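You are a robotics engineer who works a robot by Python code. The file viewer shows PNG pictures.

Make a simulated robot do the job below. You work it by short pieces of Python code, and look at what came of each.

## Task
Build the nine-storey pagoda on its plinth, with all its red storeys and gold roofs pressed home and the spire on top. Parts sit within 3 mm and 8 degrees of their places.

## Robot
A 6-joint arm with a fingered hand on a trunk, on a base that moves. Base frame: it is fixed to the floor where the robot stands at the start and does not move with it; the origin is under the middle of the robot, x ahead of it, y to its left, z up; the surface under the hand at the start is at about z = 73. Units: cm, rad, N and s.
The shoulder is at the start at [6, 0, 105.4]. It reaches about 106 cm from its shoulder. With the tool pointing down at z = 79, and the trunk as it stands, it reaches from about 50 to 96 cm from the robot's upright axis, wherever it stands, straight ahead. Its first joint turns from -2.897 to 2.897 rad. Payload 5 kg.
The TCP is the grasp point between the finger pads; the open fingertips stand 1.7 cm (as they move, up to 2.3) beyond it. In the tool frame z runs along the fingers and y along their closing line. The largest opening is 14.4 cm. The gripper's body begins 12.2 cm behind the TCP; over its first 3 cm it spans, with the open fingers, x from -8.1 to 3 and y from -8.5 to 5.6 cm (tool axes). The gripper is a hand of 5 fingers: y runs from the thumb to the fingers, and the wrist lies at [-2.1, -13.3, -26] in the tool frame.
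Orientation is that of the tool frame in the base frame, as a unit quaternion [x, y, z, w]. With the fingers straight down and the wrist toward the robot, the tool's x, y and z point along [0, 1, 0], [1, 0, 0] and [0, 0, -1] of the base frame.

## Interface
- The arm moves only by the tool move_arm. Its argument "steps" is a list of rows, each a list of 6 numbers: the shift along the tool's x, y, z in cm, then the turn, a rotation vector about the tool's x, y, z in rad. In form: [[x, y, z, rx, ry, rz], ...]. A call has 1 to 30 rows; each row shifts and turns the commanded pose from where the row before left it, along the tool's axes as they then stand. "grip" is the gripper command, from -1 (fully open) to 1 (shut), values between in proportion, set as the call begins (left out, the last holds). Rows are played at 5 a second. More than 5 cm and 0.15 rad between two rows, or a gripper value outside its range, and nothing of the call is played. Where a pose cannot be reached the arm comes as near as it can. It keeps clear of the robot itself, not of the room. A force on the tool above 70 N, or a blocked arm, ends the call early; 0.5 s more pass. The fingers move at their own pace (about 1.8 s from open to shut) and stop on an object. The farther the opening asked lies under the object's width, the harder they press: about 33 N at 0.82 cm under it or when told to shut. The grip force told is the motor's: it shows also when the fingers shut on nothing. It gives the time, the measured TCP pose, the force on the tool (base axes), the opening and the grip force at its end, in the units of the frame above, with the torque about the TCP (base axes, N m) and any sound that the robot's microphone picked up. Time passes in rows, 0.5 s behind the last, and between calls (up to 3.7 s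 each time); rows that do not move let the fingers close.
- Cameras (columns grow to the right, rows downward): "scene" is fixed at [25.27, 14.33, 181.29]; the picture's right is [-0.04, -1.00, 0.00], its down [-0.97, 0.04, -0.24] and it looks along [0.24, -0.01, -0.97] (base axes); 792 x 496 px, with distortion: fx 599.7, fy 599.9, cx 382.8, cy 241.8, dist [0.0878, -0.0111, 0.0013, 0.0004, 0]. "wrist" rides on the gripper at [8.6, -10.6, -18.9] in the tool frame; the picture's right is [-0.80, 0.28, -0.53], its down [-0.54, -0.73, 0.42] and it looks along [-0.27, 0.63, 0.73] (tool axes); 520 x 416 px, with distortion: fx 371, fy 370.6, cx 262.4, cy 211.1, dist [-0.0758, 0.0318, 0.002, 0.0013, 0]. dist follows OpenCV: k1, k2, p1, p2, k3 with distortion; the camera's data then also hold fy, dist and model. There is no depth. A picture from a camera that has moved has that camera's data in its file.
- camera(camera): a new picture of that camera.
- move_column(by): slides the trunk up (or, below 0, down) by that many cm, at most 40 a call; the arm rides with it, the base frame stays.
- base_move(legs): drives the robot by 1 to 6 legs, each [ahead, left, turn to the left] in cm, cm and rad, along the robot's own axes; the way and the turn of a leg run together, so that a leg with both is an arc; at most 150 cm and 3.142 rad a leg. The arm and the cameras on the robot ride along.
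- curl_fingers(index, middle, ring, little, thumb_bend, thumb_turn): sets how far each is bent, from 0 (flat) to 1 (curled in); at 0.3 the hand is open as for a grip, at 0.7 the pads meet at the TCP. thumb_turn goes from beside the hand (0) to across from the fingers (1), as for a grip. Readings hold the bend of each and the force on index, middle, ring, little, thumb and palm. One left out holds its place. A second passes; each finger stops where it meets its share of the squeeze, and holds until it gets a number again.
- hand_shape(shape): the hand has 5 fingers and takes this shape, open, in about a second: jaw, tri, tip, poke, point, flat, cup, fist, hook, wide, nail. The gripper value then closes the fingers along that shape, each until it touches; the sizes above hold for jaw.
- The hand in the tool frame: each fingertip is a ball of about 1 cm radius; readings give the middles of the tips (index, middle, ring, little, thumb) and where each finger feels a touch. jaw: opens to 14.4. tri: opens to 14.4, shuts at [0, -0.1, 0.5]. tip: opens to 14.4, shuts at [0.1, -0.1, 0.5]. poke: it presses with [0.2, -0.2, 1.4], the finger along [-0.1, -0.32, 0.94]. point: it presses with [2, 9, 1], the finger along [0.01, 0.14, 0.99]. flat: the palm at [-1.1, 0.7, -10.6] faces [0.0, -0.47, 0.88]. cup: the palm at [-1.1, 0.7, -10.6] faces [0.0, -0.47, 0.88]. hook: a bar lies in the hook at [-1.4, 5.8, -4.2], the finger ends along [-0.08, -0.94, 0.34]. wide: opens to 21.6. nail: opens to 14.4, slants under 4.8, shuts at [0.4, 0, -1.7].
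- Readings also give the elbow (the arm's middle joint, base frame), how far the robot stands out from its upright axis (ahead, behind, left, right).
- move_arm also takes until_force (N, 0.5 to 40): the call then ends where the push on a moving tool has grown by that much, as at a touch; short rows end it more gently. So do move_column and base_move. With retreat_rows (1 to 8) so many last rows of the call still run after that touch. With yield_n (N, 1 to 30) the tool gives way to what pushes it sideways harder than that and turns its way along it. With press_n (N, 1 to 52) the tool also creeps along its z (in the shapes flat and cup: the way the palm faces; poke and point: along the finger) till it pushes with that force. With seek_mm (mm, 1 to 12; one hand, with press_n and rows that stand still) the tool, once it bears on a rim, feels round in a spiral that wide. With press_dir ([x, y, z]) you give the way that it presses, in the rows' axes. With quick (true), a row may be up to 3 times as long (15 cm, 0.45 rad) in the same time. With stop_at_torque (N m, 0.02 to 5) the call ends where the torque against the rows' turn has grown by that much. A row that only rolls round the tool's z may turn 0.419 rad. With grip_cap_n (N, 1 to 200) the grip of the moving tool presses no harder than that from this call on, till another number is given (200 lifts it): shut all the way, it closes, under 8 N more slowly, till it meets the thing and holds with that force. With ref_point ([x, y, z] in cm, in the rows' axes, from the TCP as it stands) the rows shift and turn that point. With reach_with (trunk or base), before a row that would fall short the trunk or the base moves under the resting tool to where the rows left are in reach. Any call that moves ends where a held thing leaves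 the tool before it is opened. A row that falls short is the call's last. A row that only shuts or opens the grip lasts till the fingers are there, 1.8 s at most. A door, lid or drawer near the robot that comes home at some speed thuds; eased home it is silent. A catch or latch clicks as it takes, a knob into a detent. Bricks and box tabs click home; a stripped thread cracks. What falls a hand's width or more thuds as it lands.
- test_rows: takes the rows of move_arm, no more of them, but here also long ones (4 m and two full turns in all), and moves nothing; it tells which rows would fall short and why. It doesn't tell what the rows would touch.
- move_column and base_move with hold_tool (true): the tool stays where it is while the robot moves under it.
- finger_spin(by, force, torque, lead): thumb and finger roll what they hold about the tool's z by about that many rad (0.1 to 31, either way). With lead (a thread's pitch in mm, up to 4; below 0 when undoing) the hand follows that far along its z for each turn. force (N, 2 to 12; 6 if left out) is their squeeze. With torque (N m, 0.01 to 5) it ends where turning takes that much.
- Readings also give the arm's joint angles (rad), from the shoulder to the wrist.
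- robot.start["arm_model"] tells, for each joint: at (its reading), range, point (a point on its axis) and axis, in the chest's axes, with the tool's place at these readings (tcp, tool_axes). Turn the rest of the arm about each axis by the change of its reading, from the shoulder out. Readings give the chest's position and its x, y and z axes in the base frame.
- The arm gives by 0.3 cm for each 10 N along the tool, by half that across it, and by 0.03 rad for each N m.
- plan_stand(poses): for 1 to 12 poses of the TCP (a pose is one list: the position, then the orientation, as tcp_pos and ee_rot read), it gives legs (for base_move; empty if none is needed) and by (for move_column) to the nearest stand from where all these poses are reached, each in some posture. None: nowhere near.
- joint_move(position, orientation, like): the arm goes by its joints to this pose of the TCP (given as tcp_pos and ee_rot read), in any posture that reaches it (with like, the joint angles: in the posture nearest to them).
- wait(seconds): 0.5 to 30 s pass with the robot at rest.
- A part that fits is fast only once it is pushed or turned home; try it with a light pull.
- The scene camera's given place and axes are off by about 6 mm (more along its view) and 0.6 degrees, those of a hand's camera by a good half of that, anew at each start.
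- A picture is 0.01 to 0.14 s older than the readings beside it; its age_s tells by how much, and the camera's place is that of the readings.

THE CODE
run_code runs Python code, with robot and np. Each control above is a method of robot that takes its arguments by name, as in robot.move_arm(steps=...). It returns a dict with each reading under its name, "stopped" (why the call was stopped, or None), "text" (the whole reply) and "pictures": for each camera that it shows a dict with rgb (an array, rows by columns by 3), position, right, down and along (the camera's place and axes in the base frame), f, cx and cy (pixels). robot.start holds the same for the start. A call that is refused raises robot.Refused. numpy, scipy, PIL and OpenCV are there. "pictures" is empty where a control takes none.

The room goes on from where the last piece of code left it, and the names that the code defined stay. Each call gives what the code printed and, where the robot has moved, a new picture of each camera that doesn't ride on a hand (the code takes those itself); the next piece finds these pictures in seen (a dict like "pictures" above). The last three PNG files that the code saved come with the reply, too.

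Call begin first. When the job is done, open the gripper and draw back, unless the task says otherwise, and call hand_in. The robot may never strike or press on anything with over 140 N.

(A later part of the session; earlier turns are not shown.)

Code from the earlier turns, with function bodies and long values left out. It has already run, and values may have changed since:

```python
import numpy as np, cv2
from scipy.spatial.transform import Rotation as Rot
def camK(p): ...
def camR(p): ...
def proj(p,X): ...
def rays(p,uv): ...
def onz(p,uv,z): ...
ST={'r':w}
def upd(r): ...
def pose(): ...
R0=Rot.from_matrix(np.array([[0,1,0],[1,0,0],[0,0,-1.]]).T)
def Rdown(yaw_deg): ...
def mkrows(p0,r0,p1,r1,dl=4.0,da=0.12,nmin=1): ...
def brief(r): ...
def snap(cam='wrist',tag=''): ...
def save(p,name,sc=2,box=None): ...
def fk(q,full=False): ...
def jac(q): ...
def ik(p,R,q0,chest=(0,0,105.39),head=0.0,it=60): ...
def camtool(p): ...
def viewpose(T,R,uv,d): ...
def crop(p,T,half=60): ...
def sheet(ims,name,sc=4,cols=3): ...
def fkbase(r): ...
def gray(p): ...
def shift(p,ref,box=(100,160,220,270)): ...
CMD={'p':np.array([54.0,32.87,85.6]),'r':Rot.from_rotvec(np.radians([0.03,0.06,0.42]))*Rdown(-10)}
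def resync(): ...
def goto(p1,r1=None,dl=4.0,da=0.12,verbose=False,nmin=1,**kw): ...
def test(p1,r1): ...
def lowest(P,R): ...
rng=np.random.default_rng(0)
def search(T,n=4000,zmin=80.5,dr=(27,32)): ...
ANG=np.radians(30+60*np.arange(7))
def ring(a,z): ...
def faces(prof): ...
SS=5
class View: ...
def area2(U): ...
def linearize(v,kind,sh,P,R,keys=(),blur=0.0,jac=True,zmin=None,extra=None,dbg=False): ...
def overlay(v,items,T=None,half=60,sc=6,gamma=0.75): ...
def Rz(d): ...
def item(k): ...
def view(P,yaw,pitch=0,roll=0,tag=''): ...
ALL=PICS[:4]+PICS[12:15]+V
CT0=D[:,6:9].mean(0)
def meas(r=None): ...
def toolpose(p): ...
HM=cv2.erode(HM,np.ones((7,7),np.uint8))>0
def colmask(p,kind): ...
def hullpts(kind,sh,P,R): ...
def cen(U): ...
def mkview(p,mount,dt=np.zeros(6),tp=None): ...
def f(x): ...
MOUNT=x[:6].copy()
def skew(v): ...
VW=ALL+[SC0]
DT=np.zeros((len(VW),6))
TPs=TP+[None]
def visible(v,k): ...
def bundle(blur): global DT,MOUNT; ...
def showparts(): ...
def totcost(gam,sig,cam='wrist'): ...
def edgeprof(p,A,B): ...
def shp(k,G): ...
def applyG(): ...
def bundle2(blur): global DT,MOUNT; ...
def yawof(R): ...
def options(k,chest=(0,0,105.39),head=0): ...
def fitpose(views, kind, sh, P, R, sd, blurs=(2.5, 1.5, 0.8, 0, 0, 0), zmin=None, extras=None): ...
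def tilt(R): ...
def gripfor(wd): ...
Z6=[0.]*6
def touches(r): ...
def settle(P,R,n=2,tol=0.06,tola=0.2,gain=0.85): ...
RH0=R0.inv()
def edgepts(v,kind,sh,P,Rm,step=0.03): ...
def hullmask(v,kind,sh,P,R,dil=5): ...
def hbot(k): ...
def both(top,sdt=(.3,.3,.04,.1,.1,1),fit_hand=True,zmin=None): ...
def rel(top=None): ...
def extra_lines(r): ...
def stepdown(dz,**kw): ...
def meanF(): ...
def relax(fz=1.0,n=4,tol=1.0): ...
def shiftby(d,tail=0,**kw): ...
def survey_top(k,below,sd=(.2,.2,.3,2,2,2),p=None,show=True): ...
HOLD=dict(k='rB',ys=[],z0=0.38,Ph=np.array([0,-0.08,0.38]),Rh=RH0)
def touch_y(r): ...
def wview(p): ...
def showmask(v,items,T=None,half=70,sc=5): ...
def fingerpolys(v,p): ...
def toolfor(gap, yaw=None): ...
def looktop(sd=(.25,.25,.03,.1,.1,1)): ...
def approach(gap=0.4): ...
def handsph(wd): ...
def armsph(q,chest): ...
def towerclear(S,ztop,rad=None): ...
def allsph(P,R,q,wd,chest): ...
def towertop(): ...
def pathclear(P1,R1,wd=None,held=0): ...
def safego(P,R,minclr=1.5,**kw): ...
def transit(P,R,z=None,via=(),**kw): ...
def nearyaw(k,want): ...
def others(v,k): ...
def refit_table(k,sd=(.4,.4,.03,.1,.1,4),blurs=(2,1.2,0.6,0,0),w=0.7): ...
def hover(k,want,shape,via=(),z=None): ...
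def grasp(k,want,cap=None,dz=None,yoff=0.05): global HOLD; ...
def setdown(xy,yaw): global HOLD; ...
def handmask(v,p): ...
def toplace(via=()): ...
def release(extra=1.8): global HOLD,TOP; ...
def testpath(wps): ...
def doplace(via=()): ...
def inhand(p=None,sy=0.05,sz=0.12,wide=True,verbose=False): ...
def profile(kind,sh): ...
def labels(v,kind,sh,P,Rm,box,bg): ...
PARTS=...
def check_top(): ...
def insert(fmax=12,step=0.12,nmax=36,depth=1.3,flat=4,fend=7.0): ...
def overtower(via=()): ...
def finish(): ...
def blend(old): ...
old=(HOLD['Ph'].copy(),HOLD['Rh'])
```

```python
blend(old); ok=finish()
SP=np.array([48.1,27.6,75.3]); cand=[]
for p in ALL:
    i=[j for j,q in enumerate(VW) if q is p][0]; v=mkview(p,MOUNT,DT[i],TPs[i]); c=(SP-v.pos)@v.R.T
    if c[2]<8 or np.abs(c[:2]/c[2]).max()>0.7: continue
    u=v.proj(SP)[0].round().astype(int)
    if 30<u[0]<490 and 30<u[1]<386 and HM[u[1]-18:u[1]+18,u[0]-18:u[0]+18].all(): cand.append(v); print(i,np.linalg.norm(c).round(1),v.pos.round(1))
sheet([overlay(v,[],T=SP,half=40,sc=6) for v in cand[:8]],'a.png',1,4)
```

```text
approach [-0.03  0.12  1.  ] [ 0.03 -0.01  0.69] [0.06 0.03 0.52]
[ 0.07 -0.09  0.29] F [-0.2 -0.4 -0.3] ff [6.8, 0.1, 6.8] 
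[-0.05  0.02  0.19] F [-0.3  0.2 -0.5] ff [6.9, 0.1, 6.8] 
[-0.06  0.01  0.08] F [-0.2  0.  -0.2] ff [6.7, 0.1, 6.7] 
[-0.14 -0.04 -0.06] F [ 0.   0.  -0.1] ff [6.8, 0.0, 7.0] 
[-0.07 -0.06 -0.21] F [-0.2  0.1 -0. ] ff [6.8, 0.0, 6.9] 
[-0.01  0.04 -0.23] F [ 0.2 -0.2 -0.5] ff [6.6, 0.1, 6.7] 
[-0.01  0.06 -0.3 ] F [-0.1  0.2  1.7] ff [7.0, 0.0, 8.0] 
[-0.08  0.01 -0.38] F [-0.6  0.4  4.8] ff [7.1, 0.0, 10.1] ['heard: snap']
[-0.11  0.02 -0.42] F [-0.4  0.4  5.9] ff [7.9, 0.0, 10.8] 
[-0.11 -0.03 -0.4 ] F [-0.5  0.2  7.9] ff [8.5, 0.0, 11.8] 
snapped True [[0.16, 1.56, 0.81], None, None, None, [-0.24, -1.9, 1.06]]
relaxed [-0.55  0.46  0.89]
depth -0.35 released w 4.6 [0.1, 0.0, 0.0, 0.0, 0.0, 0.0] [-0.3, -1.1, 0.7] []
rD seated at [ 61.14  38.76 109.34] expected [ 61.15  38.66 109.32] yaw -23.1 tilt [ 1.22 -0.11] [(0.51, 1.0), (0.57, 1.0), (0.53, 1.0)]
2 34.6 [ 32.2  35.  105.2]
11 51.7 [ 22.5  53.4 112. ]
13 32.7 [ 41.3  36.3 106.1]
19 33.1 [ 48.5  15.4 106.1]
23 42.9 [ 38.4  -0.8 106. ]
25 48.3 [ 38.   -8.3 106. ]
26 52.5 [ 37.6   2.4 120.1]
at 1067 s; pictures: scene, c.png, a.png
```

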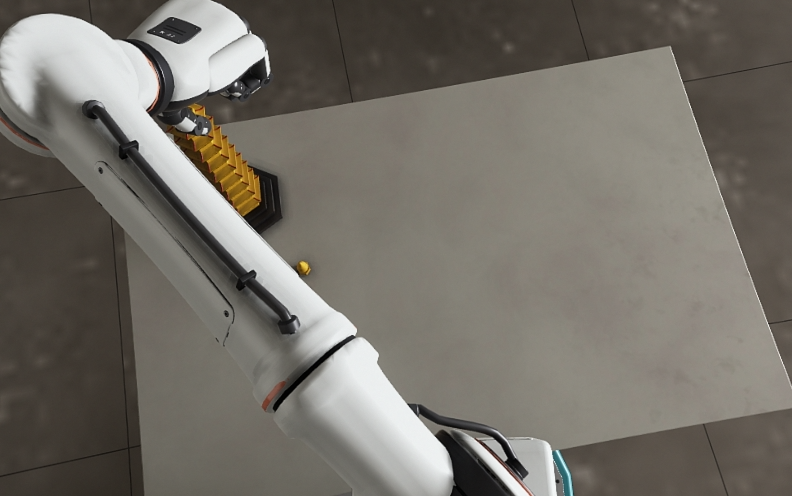

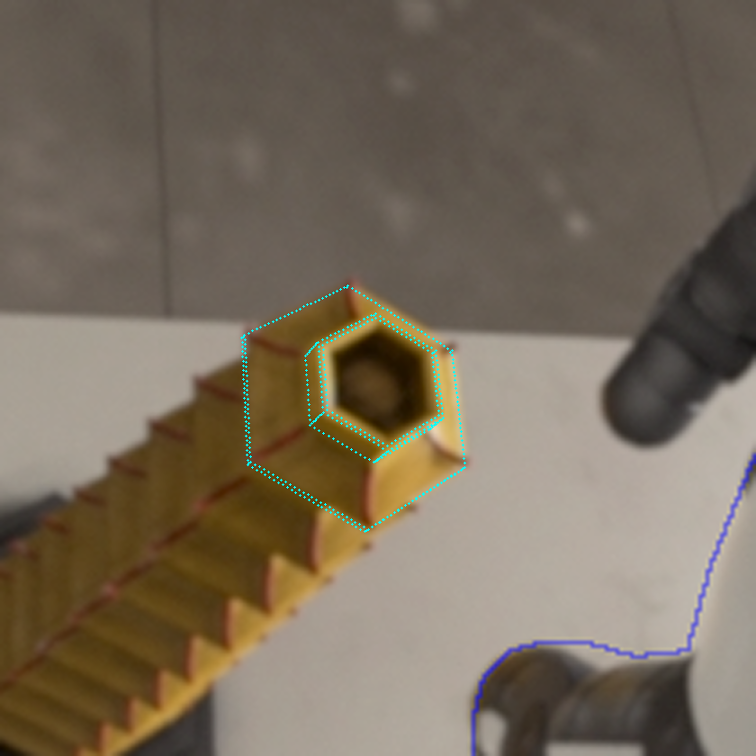

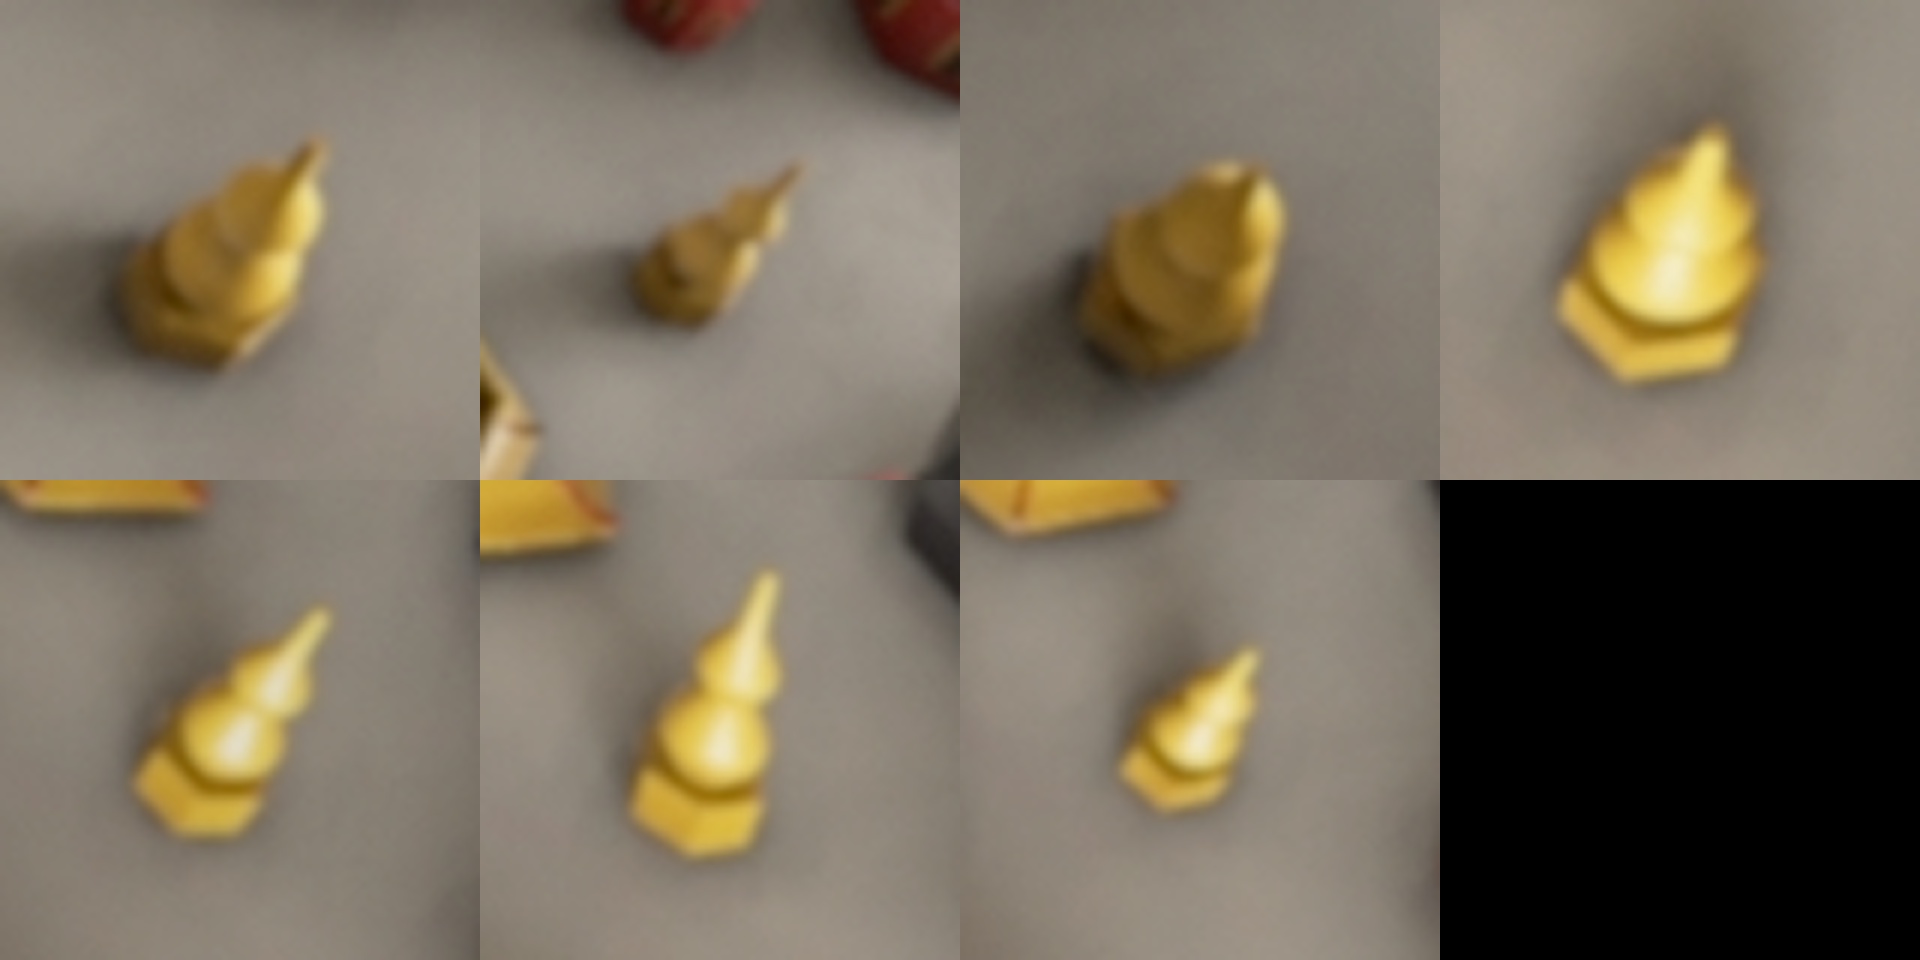

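```python
CTm=CT0+MOUNT[:3]; chest=np.array([0,0,105.39]); q0=np.array([-0.6,0.5,0,2.1,-2.0,1.3,1.2])
def spclear(S): return np.hypot(np.hypot(S[:,0]-SP[0],S[:,1]-SP[1]),np.maximum(S[:,2]-80,0))-S[:,3]-1.2
c=[];H1=handsph(1.0)
for k in range(40000):
    R=Rot.from_euler('z',rng.uniform(-70,70),degrees=True)*R0*Rot.from_rotvec(np.radians([rng.uniform(-60,10),rng.uniform(-60,20),0]))
    uv=(rng.uniform(90,250),rng.uniform(80,260)); d=rng.uniform(19,26)
    if uv[0]>160 and uv[1]>140: continue
    P=viewpose(SP+[0,0,0.7],R,uv,d); S=np.c_[P+R.apply(H1[:,:3]),H1[:,3]]
    if (S[:,2]-S[:,3]).min()<77 or spclear(S).min()<3.5 or towerclear(S,110).min()<7: continue
    c.append((np.degrees(np.arcsin(((P+R.apply(CTm))[2]-76)/d)),P,R,uv,d))
c.sort(key=lambda x:x[0]);out=[]
for e,P,R,uv,d in c[:200]:
    q,er,sv=ik(P,R,q0)
    if er>1e-3 or not 0.5<q[5]<2.1 or q[3]>2.45: continue
    S=allsph(P,R,q,1.0,chest)
    if (S[:,2]-S[:,3]).min()<77 or towerclear(S,110).min()<7: continue
    out.append((e,P,R,uv,d,q)); print(round(e,1),P.round(1),R.as_matrix()[:,2].round(2),np.round(uv),round(d),q.round(2),'cam',(P+R.apply(CTm)).round(1),towerclear(S,110).min().round(1),spclear(S).min().round(1))
    if len(out)>=8: break
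```

```text
code80:11: RuntimeWarning: invalid value encountered in arcsin
  c.append((np.degrees(np.arcsin(((P+R.apply(CTm))[2]-76)/d)),P,R,uv,d))
9.9 [41.8 17.7 79.8] [ 0.49 -0.7  -0.52] [212. 109.] 26 [-1.19  0.6   0.    2.44 -2.06  1.53  1.57] cam [21.6 31.8 80.4] 17.0 4.2
13.5 [39.1 19.4 80.7] [ 0.07 -0.82 -0.57] [143.  97.] 22 [-1.16  0.77  0.    2.   -1.63  1.89  1.38] cam [31.5 42.9 81.1] 15.1 4.8
15.7 [44.3 17.9 81.7] [ 0.2  -0.83 -0.52] [133. 129.] 19 [-1.09  0.72  0.    2.09 -1.81  1.77  1.36] cam [32.4 39.5 81.2] 12.2 3.7
15.8 [45.9 16.3 83.3] [ 0.48 -0.73 -0.49] [ 99. 105.] 20 [-1.09  0.62  0.    2.37 -2.12  1.71  1.57] cam [27.9 33.2 81.5] 14.6 5.6
15.9 [41.2 16.4 79.6] [ 0.18 -0.76 -0.62] [110.  95.] 19 [-1.12  0.74  0.    2.12 -1.7   1.78  1.65] cam [32.4 39.4 81.2] 16.2 5.7
17.0 [40.7 22.9 79.8] [ 0.35 -0.65 -0.68] [123. 215.] 24 [-1.23  0.82  0.    2.   -1.71  1.93  1.9 ] cam [31.8 45.7 83. ] 16.1 4.4
18.0 [39.6 17.9 81.5] [ 0.39 -0.65 -0.65] [113. 119.] 25 [-1.24  0.58  0.    2.36 -1.82  1.65  1.8 ] cam [24.3 37.2 83.9] 18.9 7.6
18.8 [38.4 19.  80.9] [ 0.06 -0.77 -0.63] [105.  99.] 22 [-1.16  0.73  0.    2.02 -1.58  1.88  1.51] cam [32.3 42.8 83. ] 16.4 6.5
at 1067 s; pictures: none, as the robot has not moved
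```

```python
e,PV,RV,uv,d,q=out[4]; PV=PV+[0,0,1.0]
safego(CMD['p']+[0,0,3],CMD['r']); safego([48,20,116],Rdown(-35),grip=0.85); safego([45,17,100],Rdown(-40)); safego(PV+[2,0,18],RV); safego(PV+[0,0,6],RV,dl=2.5)
pA=snap(); safego(PV,RV,dl=1.5)
acc=[snap() for i in range(4)]; pB=dict(acc[-1]); pB['rgb']=np.mean([a['rgb'] for a in acc],0).round().astype(np.uint8)
sheet([overlay(wview(q_),[],T=SP+[0,0,0.8],half=90,sc=5) for q_ in(pA,pB)],'a.png',1)
```

```text
at 1076 s; pictures: scene, a.png
```

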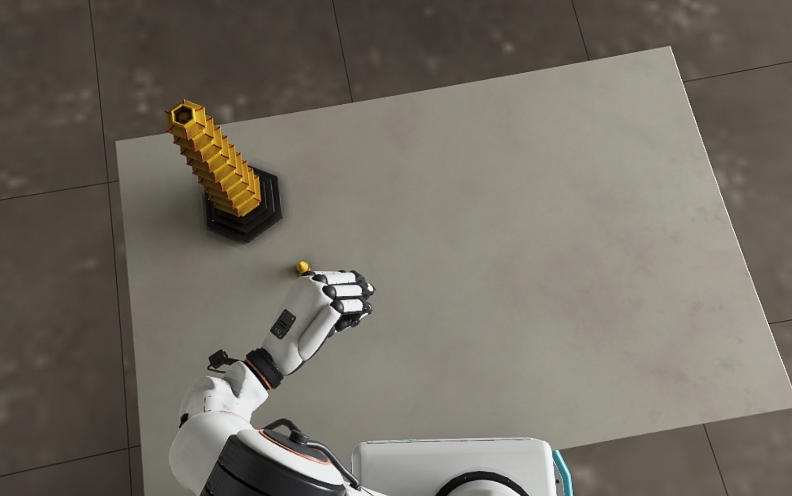

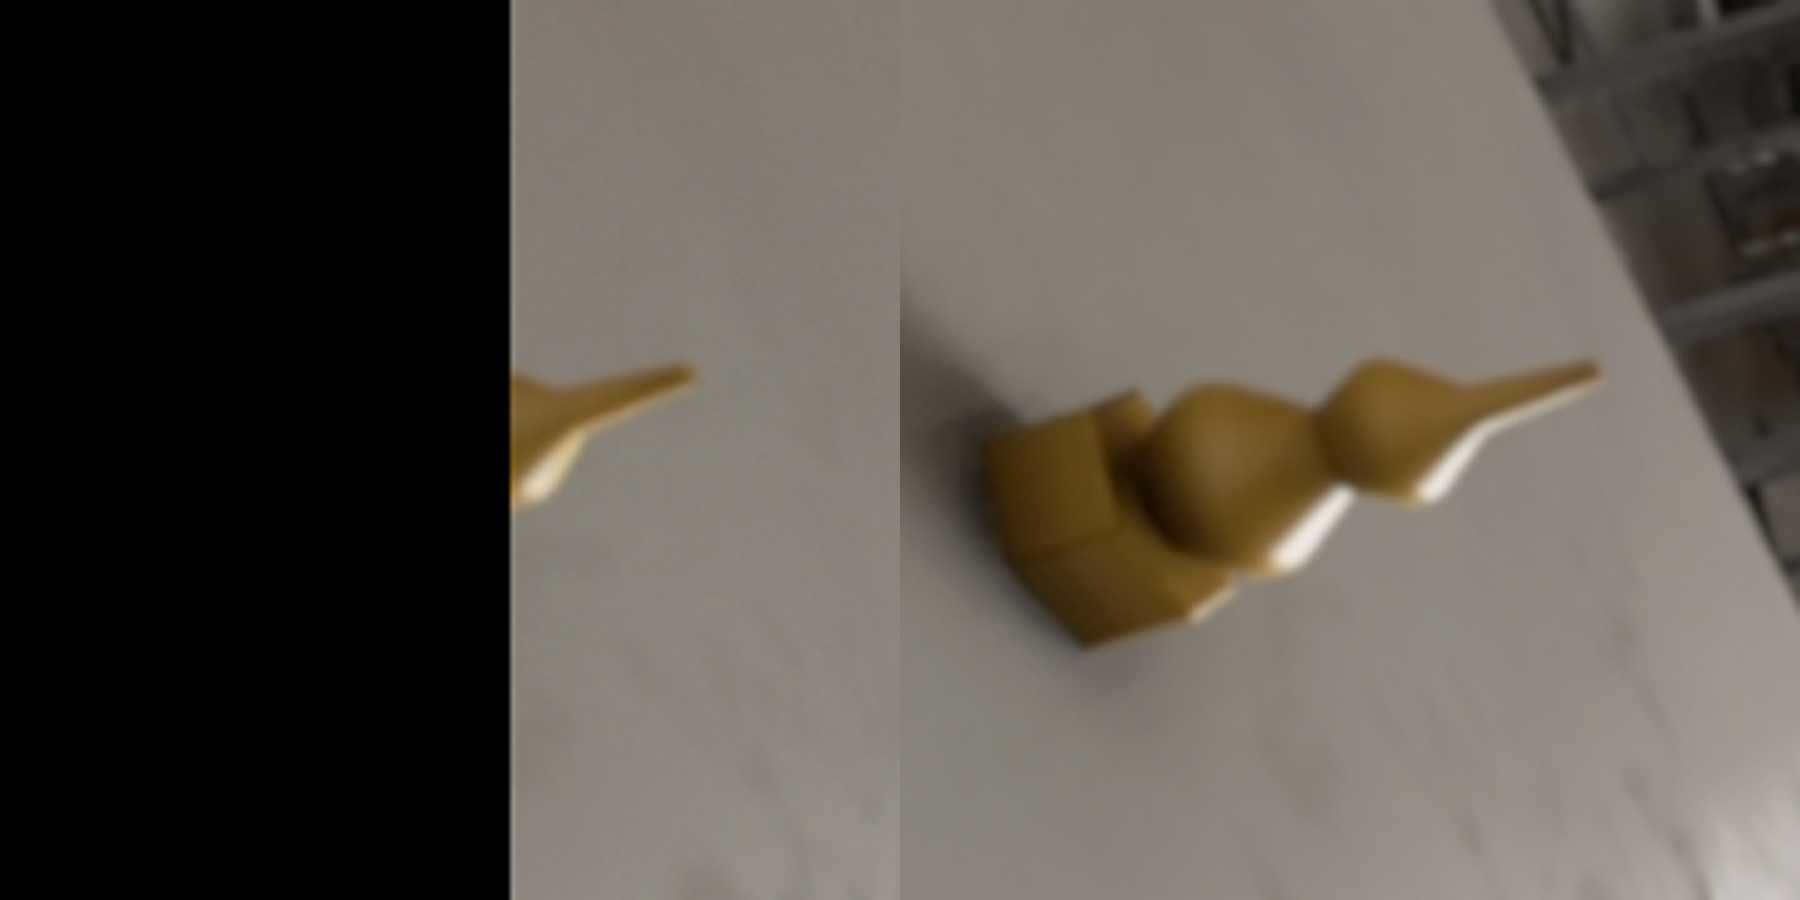

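```python
safego(PV+[2,0,18],RV); safego([45,17,98],Rdown(-40))
_labels_hex=labels; _edge_hex=edgepts; _prof_hex=profile
NR=18; RA=np.linspace(0,2*np.pi,NR+1); RDIR=np.stack([np.cos(RA),np.sin(RA),0*RA],1)
def qprof(sh): return [(sh['r0'],0.0),(sh['r1']*0.97,sh['z1']-0.15),(sh['r1'],sh['z1']+0.05),(sh['r2'],sh['z2']),(sh['r3'],sh['z3']-0.08),(sh['r3']*0.97,sh['z3']+0.1),(sh['r4'],sh['z4']),(sh['r5'],sh['z5']),(0.001,sh['z5']+0.03)]
def profile(kind,sh):
    if kind!='q': return _prof_hex(kind,sh)
    return [(sh['a'],-sh['h'],1),(sh['a'],0,1),(0.3,0,0)]+[(r*0.9,z,0) for r,z in qprof(sh)[1:]],None
def labels(v,kind,sh,P,Rm,box,bg):
    if kind!='q': return _labels_hex(v,kind,sh,P,Rm,box,bg)
    def pix(X): return ((v.proj(X@Rm.T+P)-box[:2]+0.5)*SS-0.5)
    def ip(U): return np.round(U*16).astype(np.int32)
    L=bg.copy(); n=19
    U=pix(faces([(sh['a'],-sh['h'],1),(sh['a'],0,1),(0.05,0,0)])); ar=area2(U); I=ip(U)
    for k in range(len(U)):
        if ar[k]<0: cv2.fillConvexPoly(L,I[k],n+k,8,4)
    n+=len(U); pr=qprof(sh)
    for j,((r0,z0),(r1,z1)) in enumerate(zip(pr[:-1],pr[1:])):
        if j==2:
            for m,F in enumerate(getattr(v,'fing',[])): cv2.fillConvexPoly(L,ip((F-box[:2]+0.5)*SS-0.5),17+m,8,4)
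        A=RDIR*r0+[0,0,z0];B=RDIR*r1+[0,0,z1];U=pix(np.stack([A[:-1],A[1:],B[1:],B[:-1]],1));ar=area2(U);I=ip(U)
        for k in range(NR):
            if ar[k]<0: cv2.fillConvexPoly(L,I[k],n+k//2,8,4)
        n+=NR//2
    return L,n
def edgepts(v,kind,sh,P,Rm,step=0.03):
    if kind!='q': return _edge_hex(v,kind,sh,P,Rm,step)
    c=Rm.T@(v.pos-P);X=[];t=np.linspace(0,1,int(1.3/step))[:,None,None];A=ring(sh['a'],-sh['h']);B=ring(sh['a'],0)
    for E0,E1 in((A[:6],A[1:]),(B[:6],B[1:]),(A[:6],B[:6])): X.append((E0*(1-t)+E1*t).reshape(-1,3))
    pr=np.array(qprof(sh));th=np.linspace(0,2*np.pi,int(5/step))
    for j in(2,4): X.append(np.c_[pr[j,0]*np.cos(th),pr[j,0]*np.sin(th),0*th+pr[j,1]])
    az=np.arctan2(c[1],c[0]);te=c[2]/np.hypot(c[0],c[1])
    for (r0,z0),(r1,z1) in zip(pr[:-2],pr[1:-1]):
        q=(r1-r0)/(z1-z0)*te
        if abs(q)<1:
            tt=np.linspace(0,1,int((z1-z0)/step)+2)
            for sg in(1,-1):
                a=az+sg*np.arccos(q);r=r0+(r1-r0)*tt;X.append(np.c_[r*np.cos(a),r*np.sin(a),z0+(z1-z0)*tt])
    X=np.concatenate(X);d=c-X;d/=np.linalg.norm(d,axis=1,keepdims=True);hid=np.zeros(len(X),bool);N=np.stack([np.cos(ANG[:3]+np.pi/6),np.sin(ANG[:3]+np.pi/6)],1)
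    for s_ in np.arange(0.15,4,0.2):
        Y=X+d*s_;hid|=(Y[:,2]>0)&(np.hypot(Y[:,0],Y[:,1])<np.interp(Y[:,2],pr[:,1],pr[:,0])-0.04); hid|=(Y[:,2]<-0.01)&(np.abs(Y[:,:2]@N.T).max(1)<sh['a']-0.02)
    return X[~hid]
QS=dict(a=1.07,h=1.15,r0=0.55,r1=0.98,z1=0.8,r2=0.42,z2=1.75,r3=0.73,z3=2.45,r4=0.26,z4=3.25,r5=0.12,z5=4.65)
QV=[wview(pB)]+cand; QV[0].fing=[]
for v in cand: v.mask=HM
# first guess: triangulate tip
def tri_(obs):
    A=np.zeros((3,3));b=np.zeros(3)
    for v,uv in obs:
        d=rays(v.p,[uv])[0]@camR(v.p).T@v.R;M=np.eye(3)-np.outer(d,d);A+=M;b+=M@v.pos
    return np.linalg.solve(A,b)
def uvof(v,T,half,sc,xy): return v.proj(T)[0].round()-half+(np.array(xy)+.5)/sc-.5
tip=tri_([(QV[0],uvof(QV[0],SP+[0,0,0.8],90,5,(700,372))),(cand[0],uvof(cand[0],SP,40,6,(320,145))),(cand[3],uvof(cand[3],SP,40,6,(275,128))),(cand[5],uvof(cand[5],SP,40,6,(289,96)))]); print(tip)
QS['z5']=tip[2]-73.05-1.15; f_=QS['z5']/4.65
for q_ in('z1','z2','z3','z4'): QS[q_]*=f_
PQ=np.r_[tip[:2],74.2]
for y in range(-30,30,10): print(y,np.mean([linearize(v,'q',QS,PQ,Rz(y),jac=False,blur=0.8)['cost'] for v in QV]).round(3))
sheet([overlay(v,[('q',QS,PQ,Rz(0))],T=SP+[0,0,0.8],half=h_,sc=480//(2*h_)) for v,h_ in zip(QV,[80]+[40]*7)],'a.png',1,4)
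```

```text
[48.04555509 27.65925518 78.75667282]
-30 0.331
-20 0.325
-10 0.25
0 0.245
10 0.287
20 0.314
at 1079 s; pictures: scene, a.png
```

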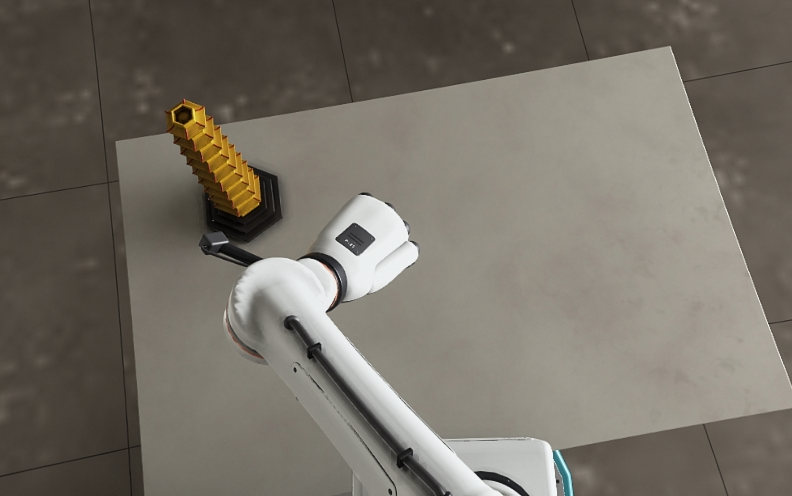

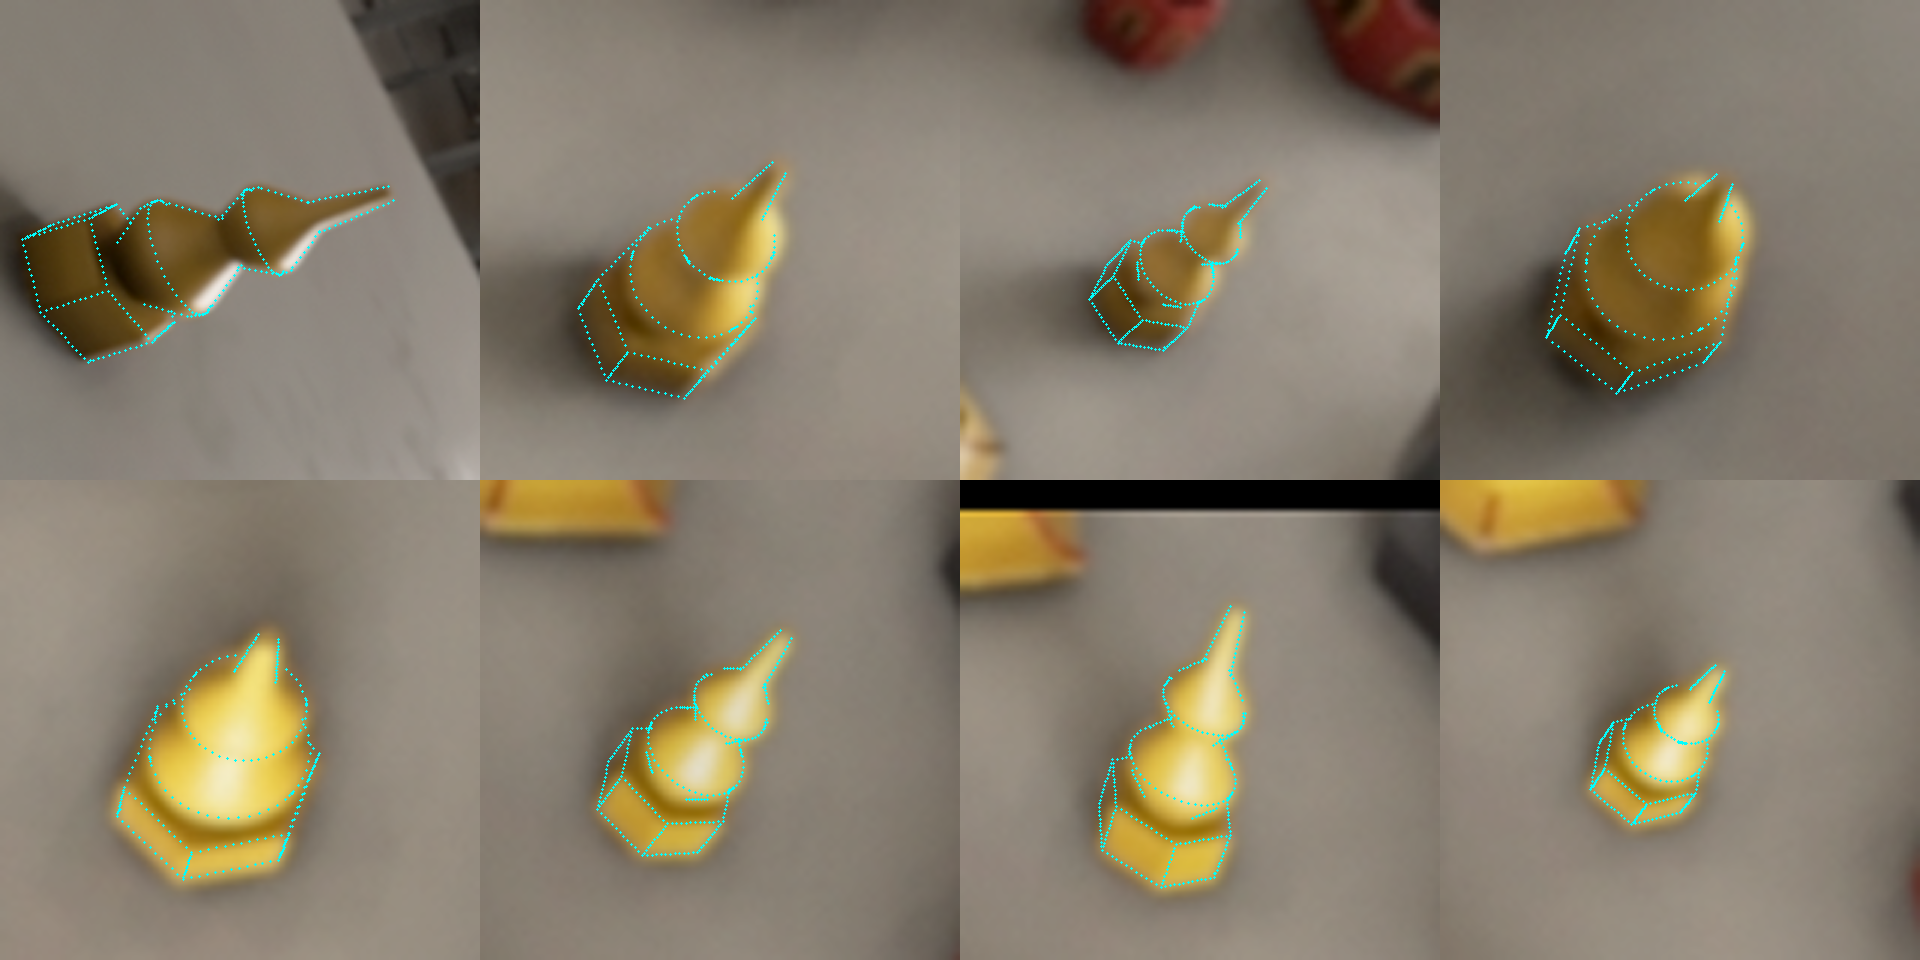

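```python
keys=list(QS); RQ=Rz(-3)
for b in(0.8,0.4,0,0,0):
    n=4+len(keys);H=np.eye(n)*60;g=np.zeros(n);cc=[]
    for v in QV:
        L=linearize(v,'q',QS,PQ,RQ,keys=keys,blur=b); idx=[0,1,2,5]+list(range(6,6+len(keys))); H+=L['H'][np.ix_(idx,idx)];g+=L['g'][idx];cc.append(L['cost'])
    d=1.2*np.linalg.solve(H,g); PQ=PQ+d[:3];RQ=Rot.from_rotvec([0,0,d[3]])*RQ
    for j,q_ in enumerate(keys): QS[q_]+=d[4+j]
    print(np.mean(cc).round(3),PQ.round(2),round(yawof(RQ),1),{a:round(float(x_),2) for a,x_ in QS.items()})
PARTS['spire']=dict(kind='q',sh=QS,P=PQ.copy(),R=RQ)
def hbot(k): o=PARTS[k]; return o['sh']['h'] if o['kind'] in 'sq' else 2.02
for y in(-83,-63,-50,-35,-20,-3,57,70,85):
    rl=y-30;q0=[-0.5,0.2,0,2.0,-1.2,0.9,1.7] if rl<0 else [-0.5,0.2,0,2.0,0.7,0.9,-2];c=[];j=[]
    for dz in(2,7,12,22,32):
        P=PQ+[0,0,dz];q0,e,sv=ik(P,Rdown(y),q0);c.append(towerclear(allsph(P,Rdown(y),q0,3.5,chest),109.4).min());j.append(q0[5])
    print(y,np.round(c,1),np.round(j,2))
```

```text
0.237 [48.06 27.66 74.22] -3.8 {'a': 1.08, 'h': 1.16, 'r0': 0.68, 'r1': 0.99, 'z1': 0.76, 'r2': 0.43, 'z2': 1.72, 'r3': 0.73, 'z3': 2.4, 'r4': 0.24, 'z4': 3.22, 'r5': 0.13, 'z5': 4.55}
0.29 [48.07 27.66 74.24] -4.2 {'a': 1.09, 'h': 1.17, 'r0': 0.76, 'r1': 0.99, 'z1': 0.75, 'r2': 0.44, 'z2': 1.69, 'r3': 0.74, 'z3': 2.38, 'r4': 0.22, 'z4': 3.22, 'r5': 0.11, 'z5': 4.53}
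0.303 [48.07 27.66 74.26] -4.6 {'a': 1.09, 'h': 1.19, 'r0': 0.78, 'r1': 0.99, 'z1': 0.74, 'r2': 0.44, 'z2': 1.68, 'r3': 0.74, 'z3': 2.36, 'r4': 0.22, 'z4': 3.21, 'r5': 0.11, 'z5': 4.51}
0.301 [48.07 27.66 74.26] -4.8 {'a': 1.09, 'h': 1.2, 'r0': 0.79, 'r1': 0.99, 'z1': 0.74, 'r2': 0.44, 'z2': 1.68, 'r3': 0.74, 'z3': 2.36, 'r4': 0.22, 'z4': 3.21, 'r5': 0.11, 'z5': 4.49}
0.303 [48.07 27.66 74.28] -4.9 {'a': 1.09, 'h': 1.22, 'r0': 0.8, 'r1': 0.99, 'z1': 0.73, 'r2': 0.44, 'z2': 1.66, 'r3': 0.74, 'z3': 2.34, 'r4': 0.22, 'z4': 3.2, 'r5': 0.12, 'z5': 4.46}
-83 [-1.3 -1.  -0.7  4.2  9.5] [1.45 1.55 1.66 1.91 2.21]
-63 [ 3.6  3.9  4.3  7.1 11.2] [1.24 1.33 1.43 1.66 1.91]
-50 [ 6.8  7.1  7.5  9.7 11.9] [1.08 1.17 1.27 1.48 1.72]
-35 [ 6.6  8.8  9.1  9.7 10.8] [0.9  0.98 1.06 1.27 1.5 ]
-20 [5.9 7.9 8.2 8.9 9.8] [0.72 0.77 0.85 1.04 1.27]
-3 [5.5 7.1 7.4 8.  8.9] [0.51 0.53 0.59 0.78 1.02]
57 [5.3 6.5 6.8 7.4 8.4] [0.41 0.41 0.45 0.65 0.9 ]
70 [5.3 5.8 6.1 6.7 8.4] [0.56 0.59 0.65 0.84 1.07]
85 [4.4 4.7 5.  5.6 7.5] [0.74 0.8  0.88 1.06 1.28]
at 1079 s; pictures: none, as the robot has not moved
```

```python
k='spire';o=PARTS[k];RG=Rdown(-12)
safego([46,24,92],RG,grip=gripfor(3.4)); safego(np.r_[o['P'][:2],83.5],RG)
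p=snap();v=wview(p);v.fing=[]
P,R,inf=fitpose(v,*item(k),sd=[.3,.3,.02,.05,.05,3],blurs=(1.2,0.6,0,0,0));print(P.round(2),yawof(R),inf); im1=showmask(v,[('q',QS,P,R)],half=60,sc=5)
o['P'][:2]=(o['P'][:2]+P[:2])/2
G=np.r_[o['P'][:2],76.43]+RG.apply([-0.03,0.03,0])
safego(G+[0,0,3],RG,dl=1.2); e=meas()[0]-CMD['p']
r=goto(G-0.6*e,RG,dl=0.6,until_force=3); print(r['stopped'])
for i in range(3):
    p=snap();v=wview(p);Pt,Rt=toolpose(p)
    P,R,inf=fitpose(v,*item(k),sd=[.2,.2,.02,.05,.05,1],blurs=(0.8,0,0,0)); Ph=Rt.inv().apply(P-Pt); tips=np.array(p['r']['fingertips'])
    print('spire in tool',Ph.round(2),inf['cost'],'tips',tips[0],tips[4])
    d=np.array([Ph[0]-0.03,Ph[1]+0.03,Ph[2]-2.16])
    if abs(d[0])<0.05 and abs(d[1])<0.1 and abs(d[2])<0.1: break
    shiftby(Rt.apply(d)*0.8)
im2=showmask(v,[('q',QS,P,R)],half=60,sc=5); sheet([im1,im2],'a.png',1.2)
```

```text
[48.01 27.7  74.28] -6.403082606468545 {'cost': [(0.23, 1.0)], 'sd': array([0.02, 0.01, 0.02, 0.05, 0.05, 1.19]), 'd': array([-0.06,  0.05,  0.  ,  0.  , -0.  , -1.49])}
None
spire in tool [ 0.01 -0.04  2.2 ] [(0.35, 0.84)] tips [0.1  2.63 0.64] [ 0.01 -2.78  0.31]
at 1085 s; pictures: scene, a.png
```

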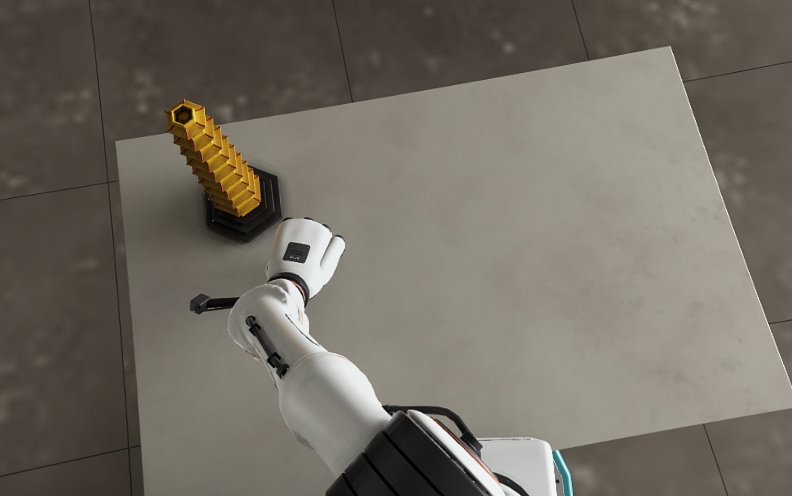

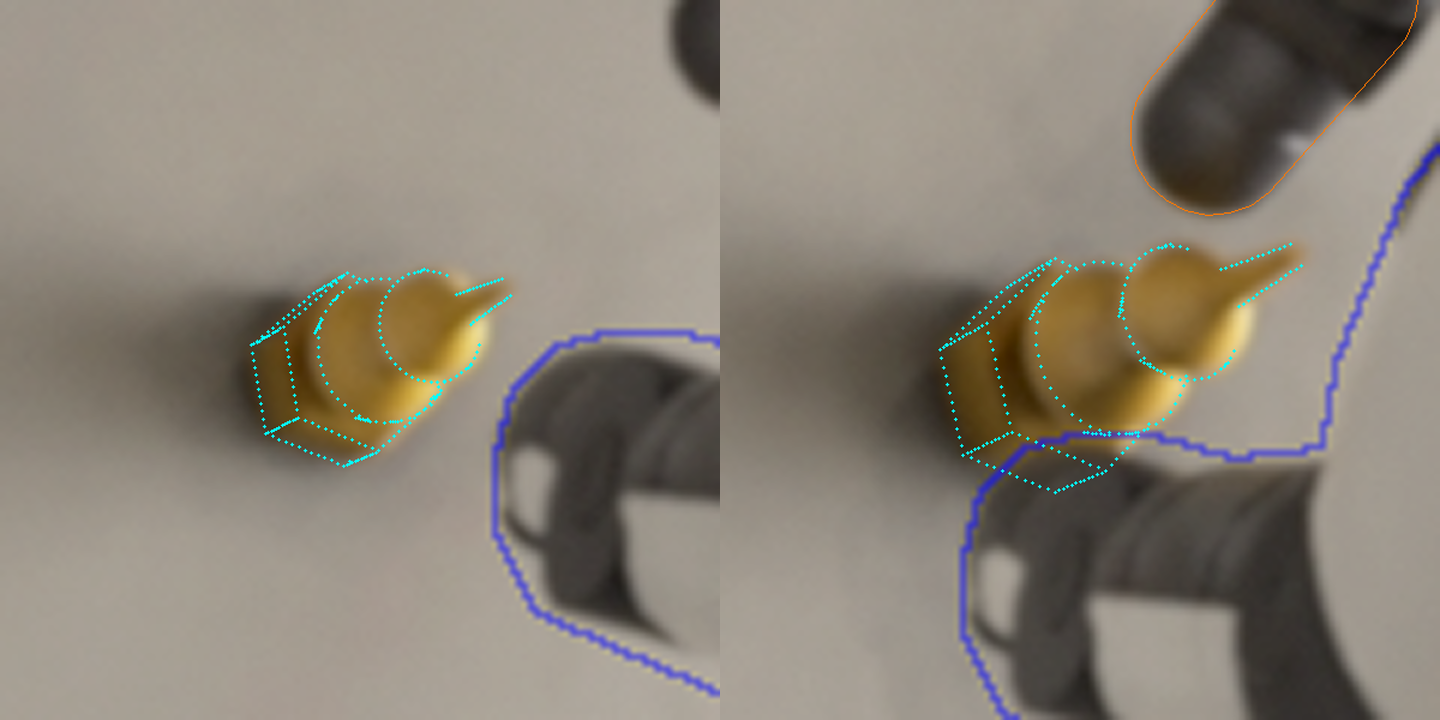

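```python
upd(robot.move_arm(steps=[Z6],grip=gripfor(1.9),grip_cap_n=6)); r=ST['r']; print(r['width'],r['finger forces'],r['fingertips'][0],r['fingertips'][4])
upd(robot.move_arm(steps=[Z6],grip=1,grip_cap_n=6)); r=upd(robot.move_arm(steps=[Z6]*5))
print(r['width'],r['finger forces'],r.get('touch'),r['fingertips'][0],r['fingertips'][4],r['mean force'],extra_lines(r))
HOLD=dict(k='spire',ys=[],z0=2.2,Ph=np.array([0.01,-0.04,2.2]),Rh=Rt.inv()*Rz(-5.2))
def inhandq(p=None,n=3):
    acc=[snap() for i in range(n)]; p=dict(acc[-1]); p['rgb']=np.mean([a['rgb'] for a in acc],0).round().astype(np.uint8)
    v=wview(p);Pt,Rt=toolpose(p);best=None;tips=np.array(p['r']['fingertips'])
    for rx,ry,rz in[(0,0,0),(4,0,0),(-4,0,0),(0,4,0),(0,-4,0),(0,0,6),(0,0,-6)]:
        R1=Rt*Rot.from_rotvec(np.radians([rx,ry,rz]))*HOLD['Rh']; neck=Pt+Rt.apply(HOLD['Ph'])+(Rt*HOLD['Rh']).apply([0,0,1.67])
        P,R,inf=fitpose(v,'q',QS,neck-R1.apply([0,0,1.67]),R1,sd=[.2,.2,.06,4,4,6],blurs=(1.5,0.8,0,0,0)); c=linearize(v,'q',QS,P,R,jac=False)['cost']
        if best is None or c<best[0]: best=(c,P,R,inf)
    c,P,R,inf=best; HOLD['Ph'],HOLD['Rh']=Rt.inv().apply(P-Pt),Rt.inv()*R
    print('inhand',HOLD['Ph'].round(2),'neck',Rt.inv().apply(P+R.apply([0,0,1.67])-Pt).round(2),'bottom',Rt.inv().apply(P+R.apply([0,0,-1.21])-Pt).round(2),'rot',np.degrees((HOLD['Rh']*RH0.inv()).as_rotvec()).round(1),round(c,3),inf['sd'],'tips mid',((tips[0]+tips[4])/2).round(2),p['r'].get('touch'),p['r']['finger forces'])
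    return showmask(v,[('q',QS,P,R)],T=P+R.apply([0,0,1.5]),half=55,sc=6)
im=inhandq(); sheet([im],'a.png',1.2)
```

```text
2.0 [0.0, 0.0, 0.0, 0.1, 0.1, 0.0] [0.09, 1.85, 0.52] [-0.03, -1.79, 0.38]
0.98 [4.1, 0.0, 0.0, 0.0, 4.6, 0.0] [[0.13, 0.61, 0.87], None, None, None, [0.18, -0.66, 0.56]] [0.18, 1.29, 0.49] [0.04, -1.52, 0.31] [0.14, -0.08, -0.08] []
inhand [-0.06 -0.03  2.21] neck [-0.    0.01  0.54] bottom [-0.1  -0.06  3.42] rot [ 1.5 -1.8 -5.7] 0.489 [0.03 0.03 0.05 0.7  0.71 1.78] tips mid [ 0.11 -0.12  0.4 ] [[0.13, 0.61, 0.87], None, None, None, [0.18, -0.66, 0.56]] [4.1, 0.0, 0.0, 0.0, 4.6, 0.0]
at 1088 s; pictures: scene, a.png
```

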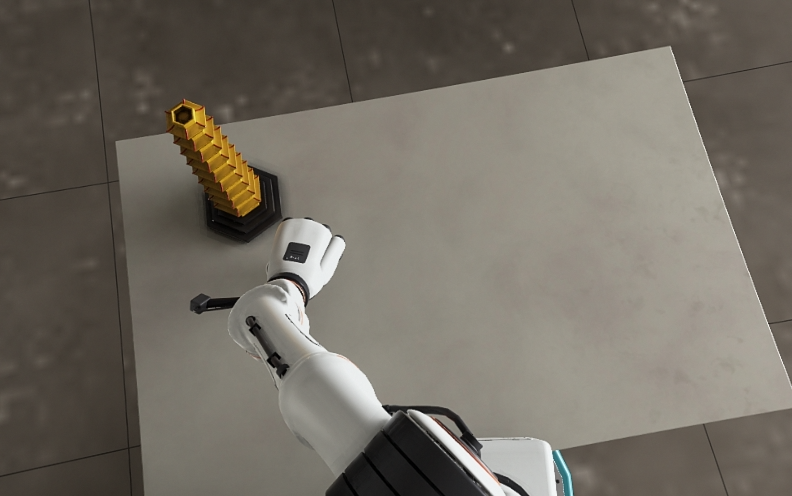

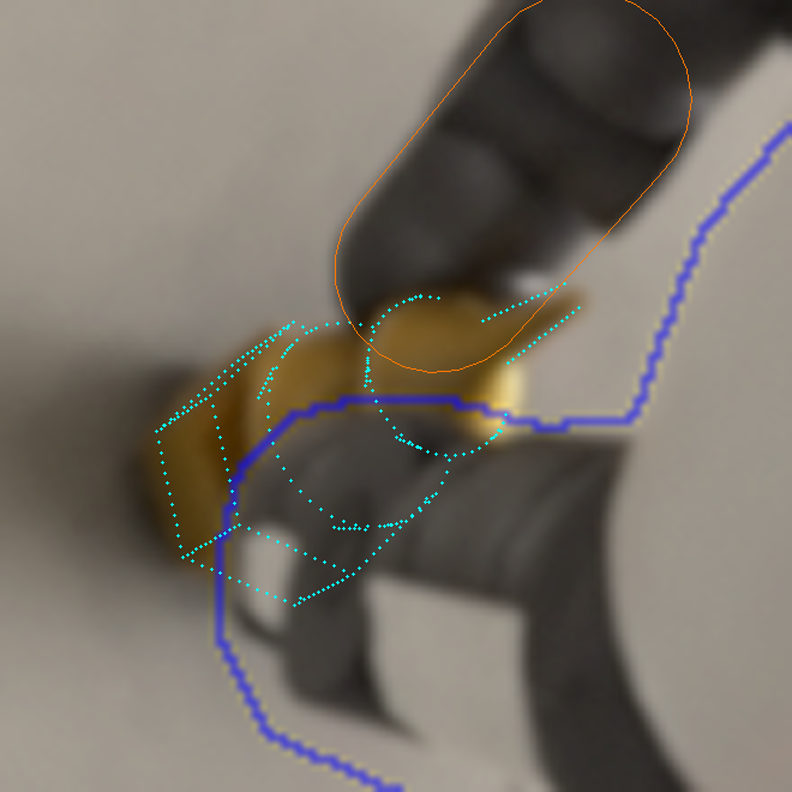

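```python
goto(CMD['p']+[0,0,0.4],dl=0.2); p1=snap(); r=upd(robot.wait(seconds=6)); p2=snap()
print(r['finger forces'],r.get('touch'),r['width'],extra_lines(r))
W=np.eye(2,3,dtype=np.float32)
a=crop(p1,meas()[0]-[0,0,1.5],45);b=crop(p2,meas()[0]-[0,0,1.5],45); print('picture change',np.abs(a.astype(float)-b).mean(),np.abs(cv2.GaussianBlur(a.astype(np.float32)-b,(0,0),1)).max())
if r['finger forces'][0]>2:
    goto(CMD['p']+[0,0,1],dl=0.4); safego(CMD['p']+[-2,-8,7],CMD['r'],dl=1.5); im=inhandq(); sheet([a.repeat(7,0).repeat(7,1),b.repeat(7,0).repeat(7,1),im],'a.png',0.95)
```

```text
[4.9, 0.0, 0.1, 0.1, 4.5, 0.0] [[0.08, 0.58, 0.61], None, None, None, [0.11, -0.58, 0.68]] 0.81 []
picture change 6.702798353909465 69.93884
inhand [ 0.02 -0.06  2.25] neck [0.04 0.06 0.58] bottom [-0.   -0.15  3.45] rot [ 4.3 -0.6 -7.1] 0.351 [0.02 0.02 0.05 0.43 0.51 1.2 ] tips mid [ 0.04 -0.09  0.5 ] [[0.13, 0.57, 0.63], None, None, None, [0.06, -0.66, 0.58]] [4.9, 0.0, 0.0, 0.0, 4.4, 0.1]
at 1098 s; pictures: scene, a.png
```

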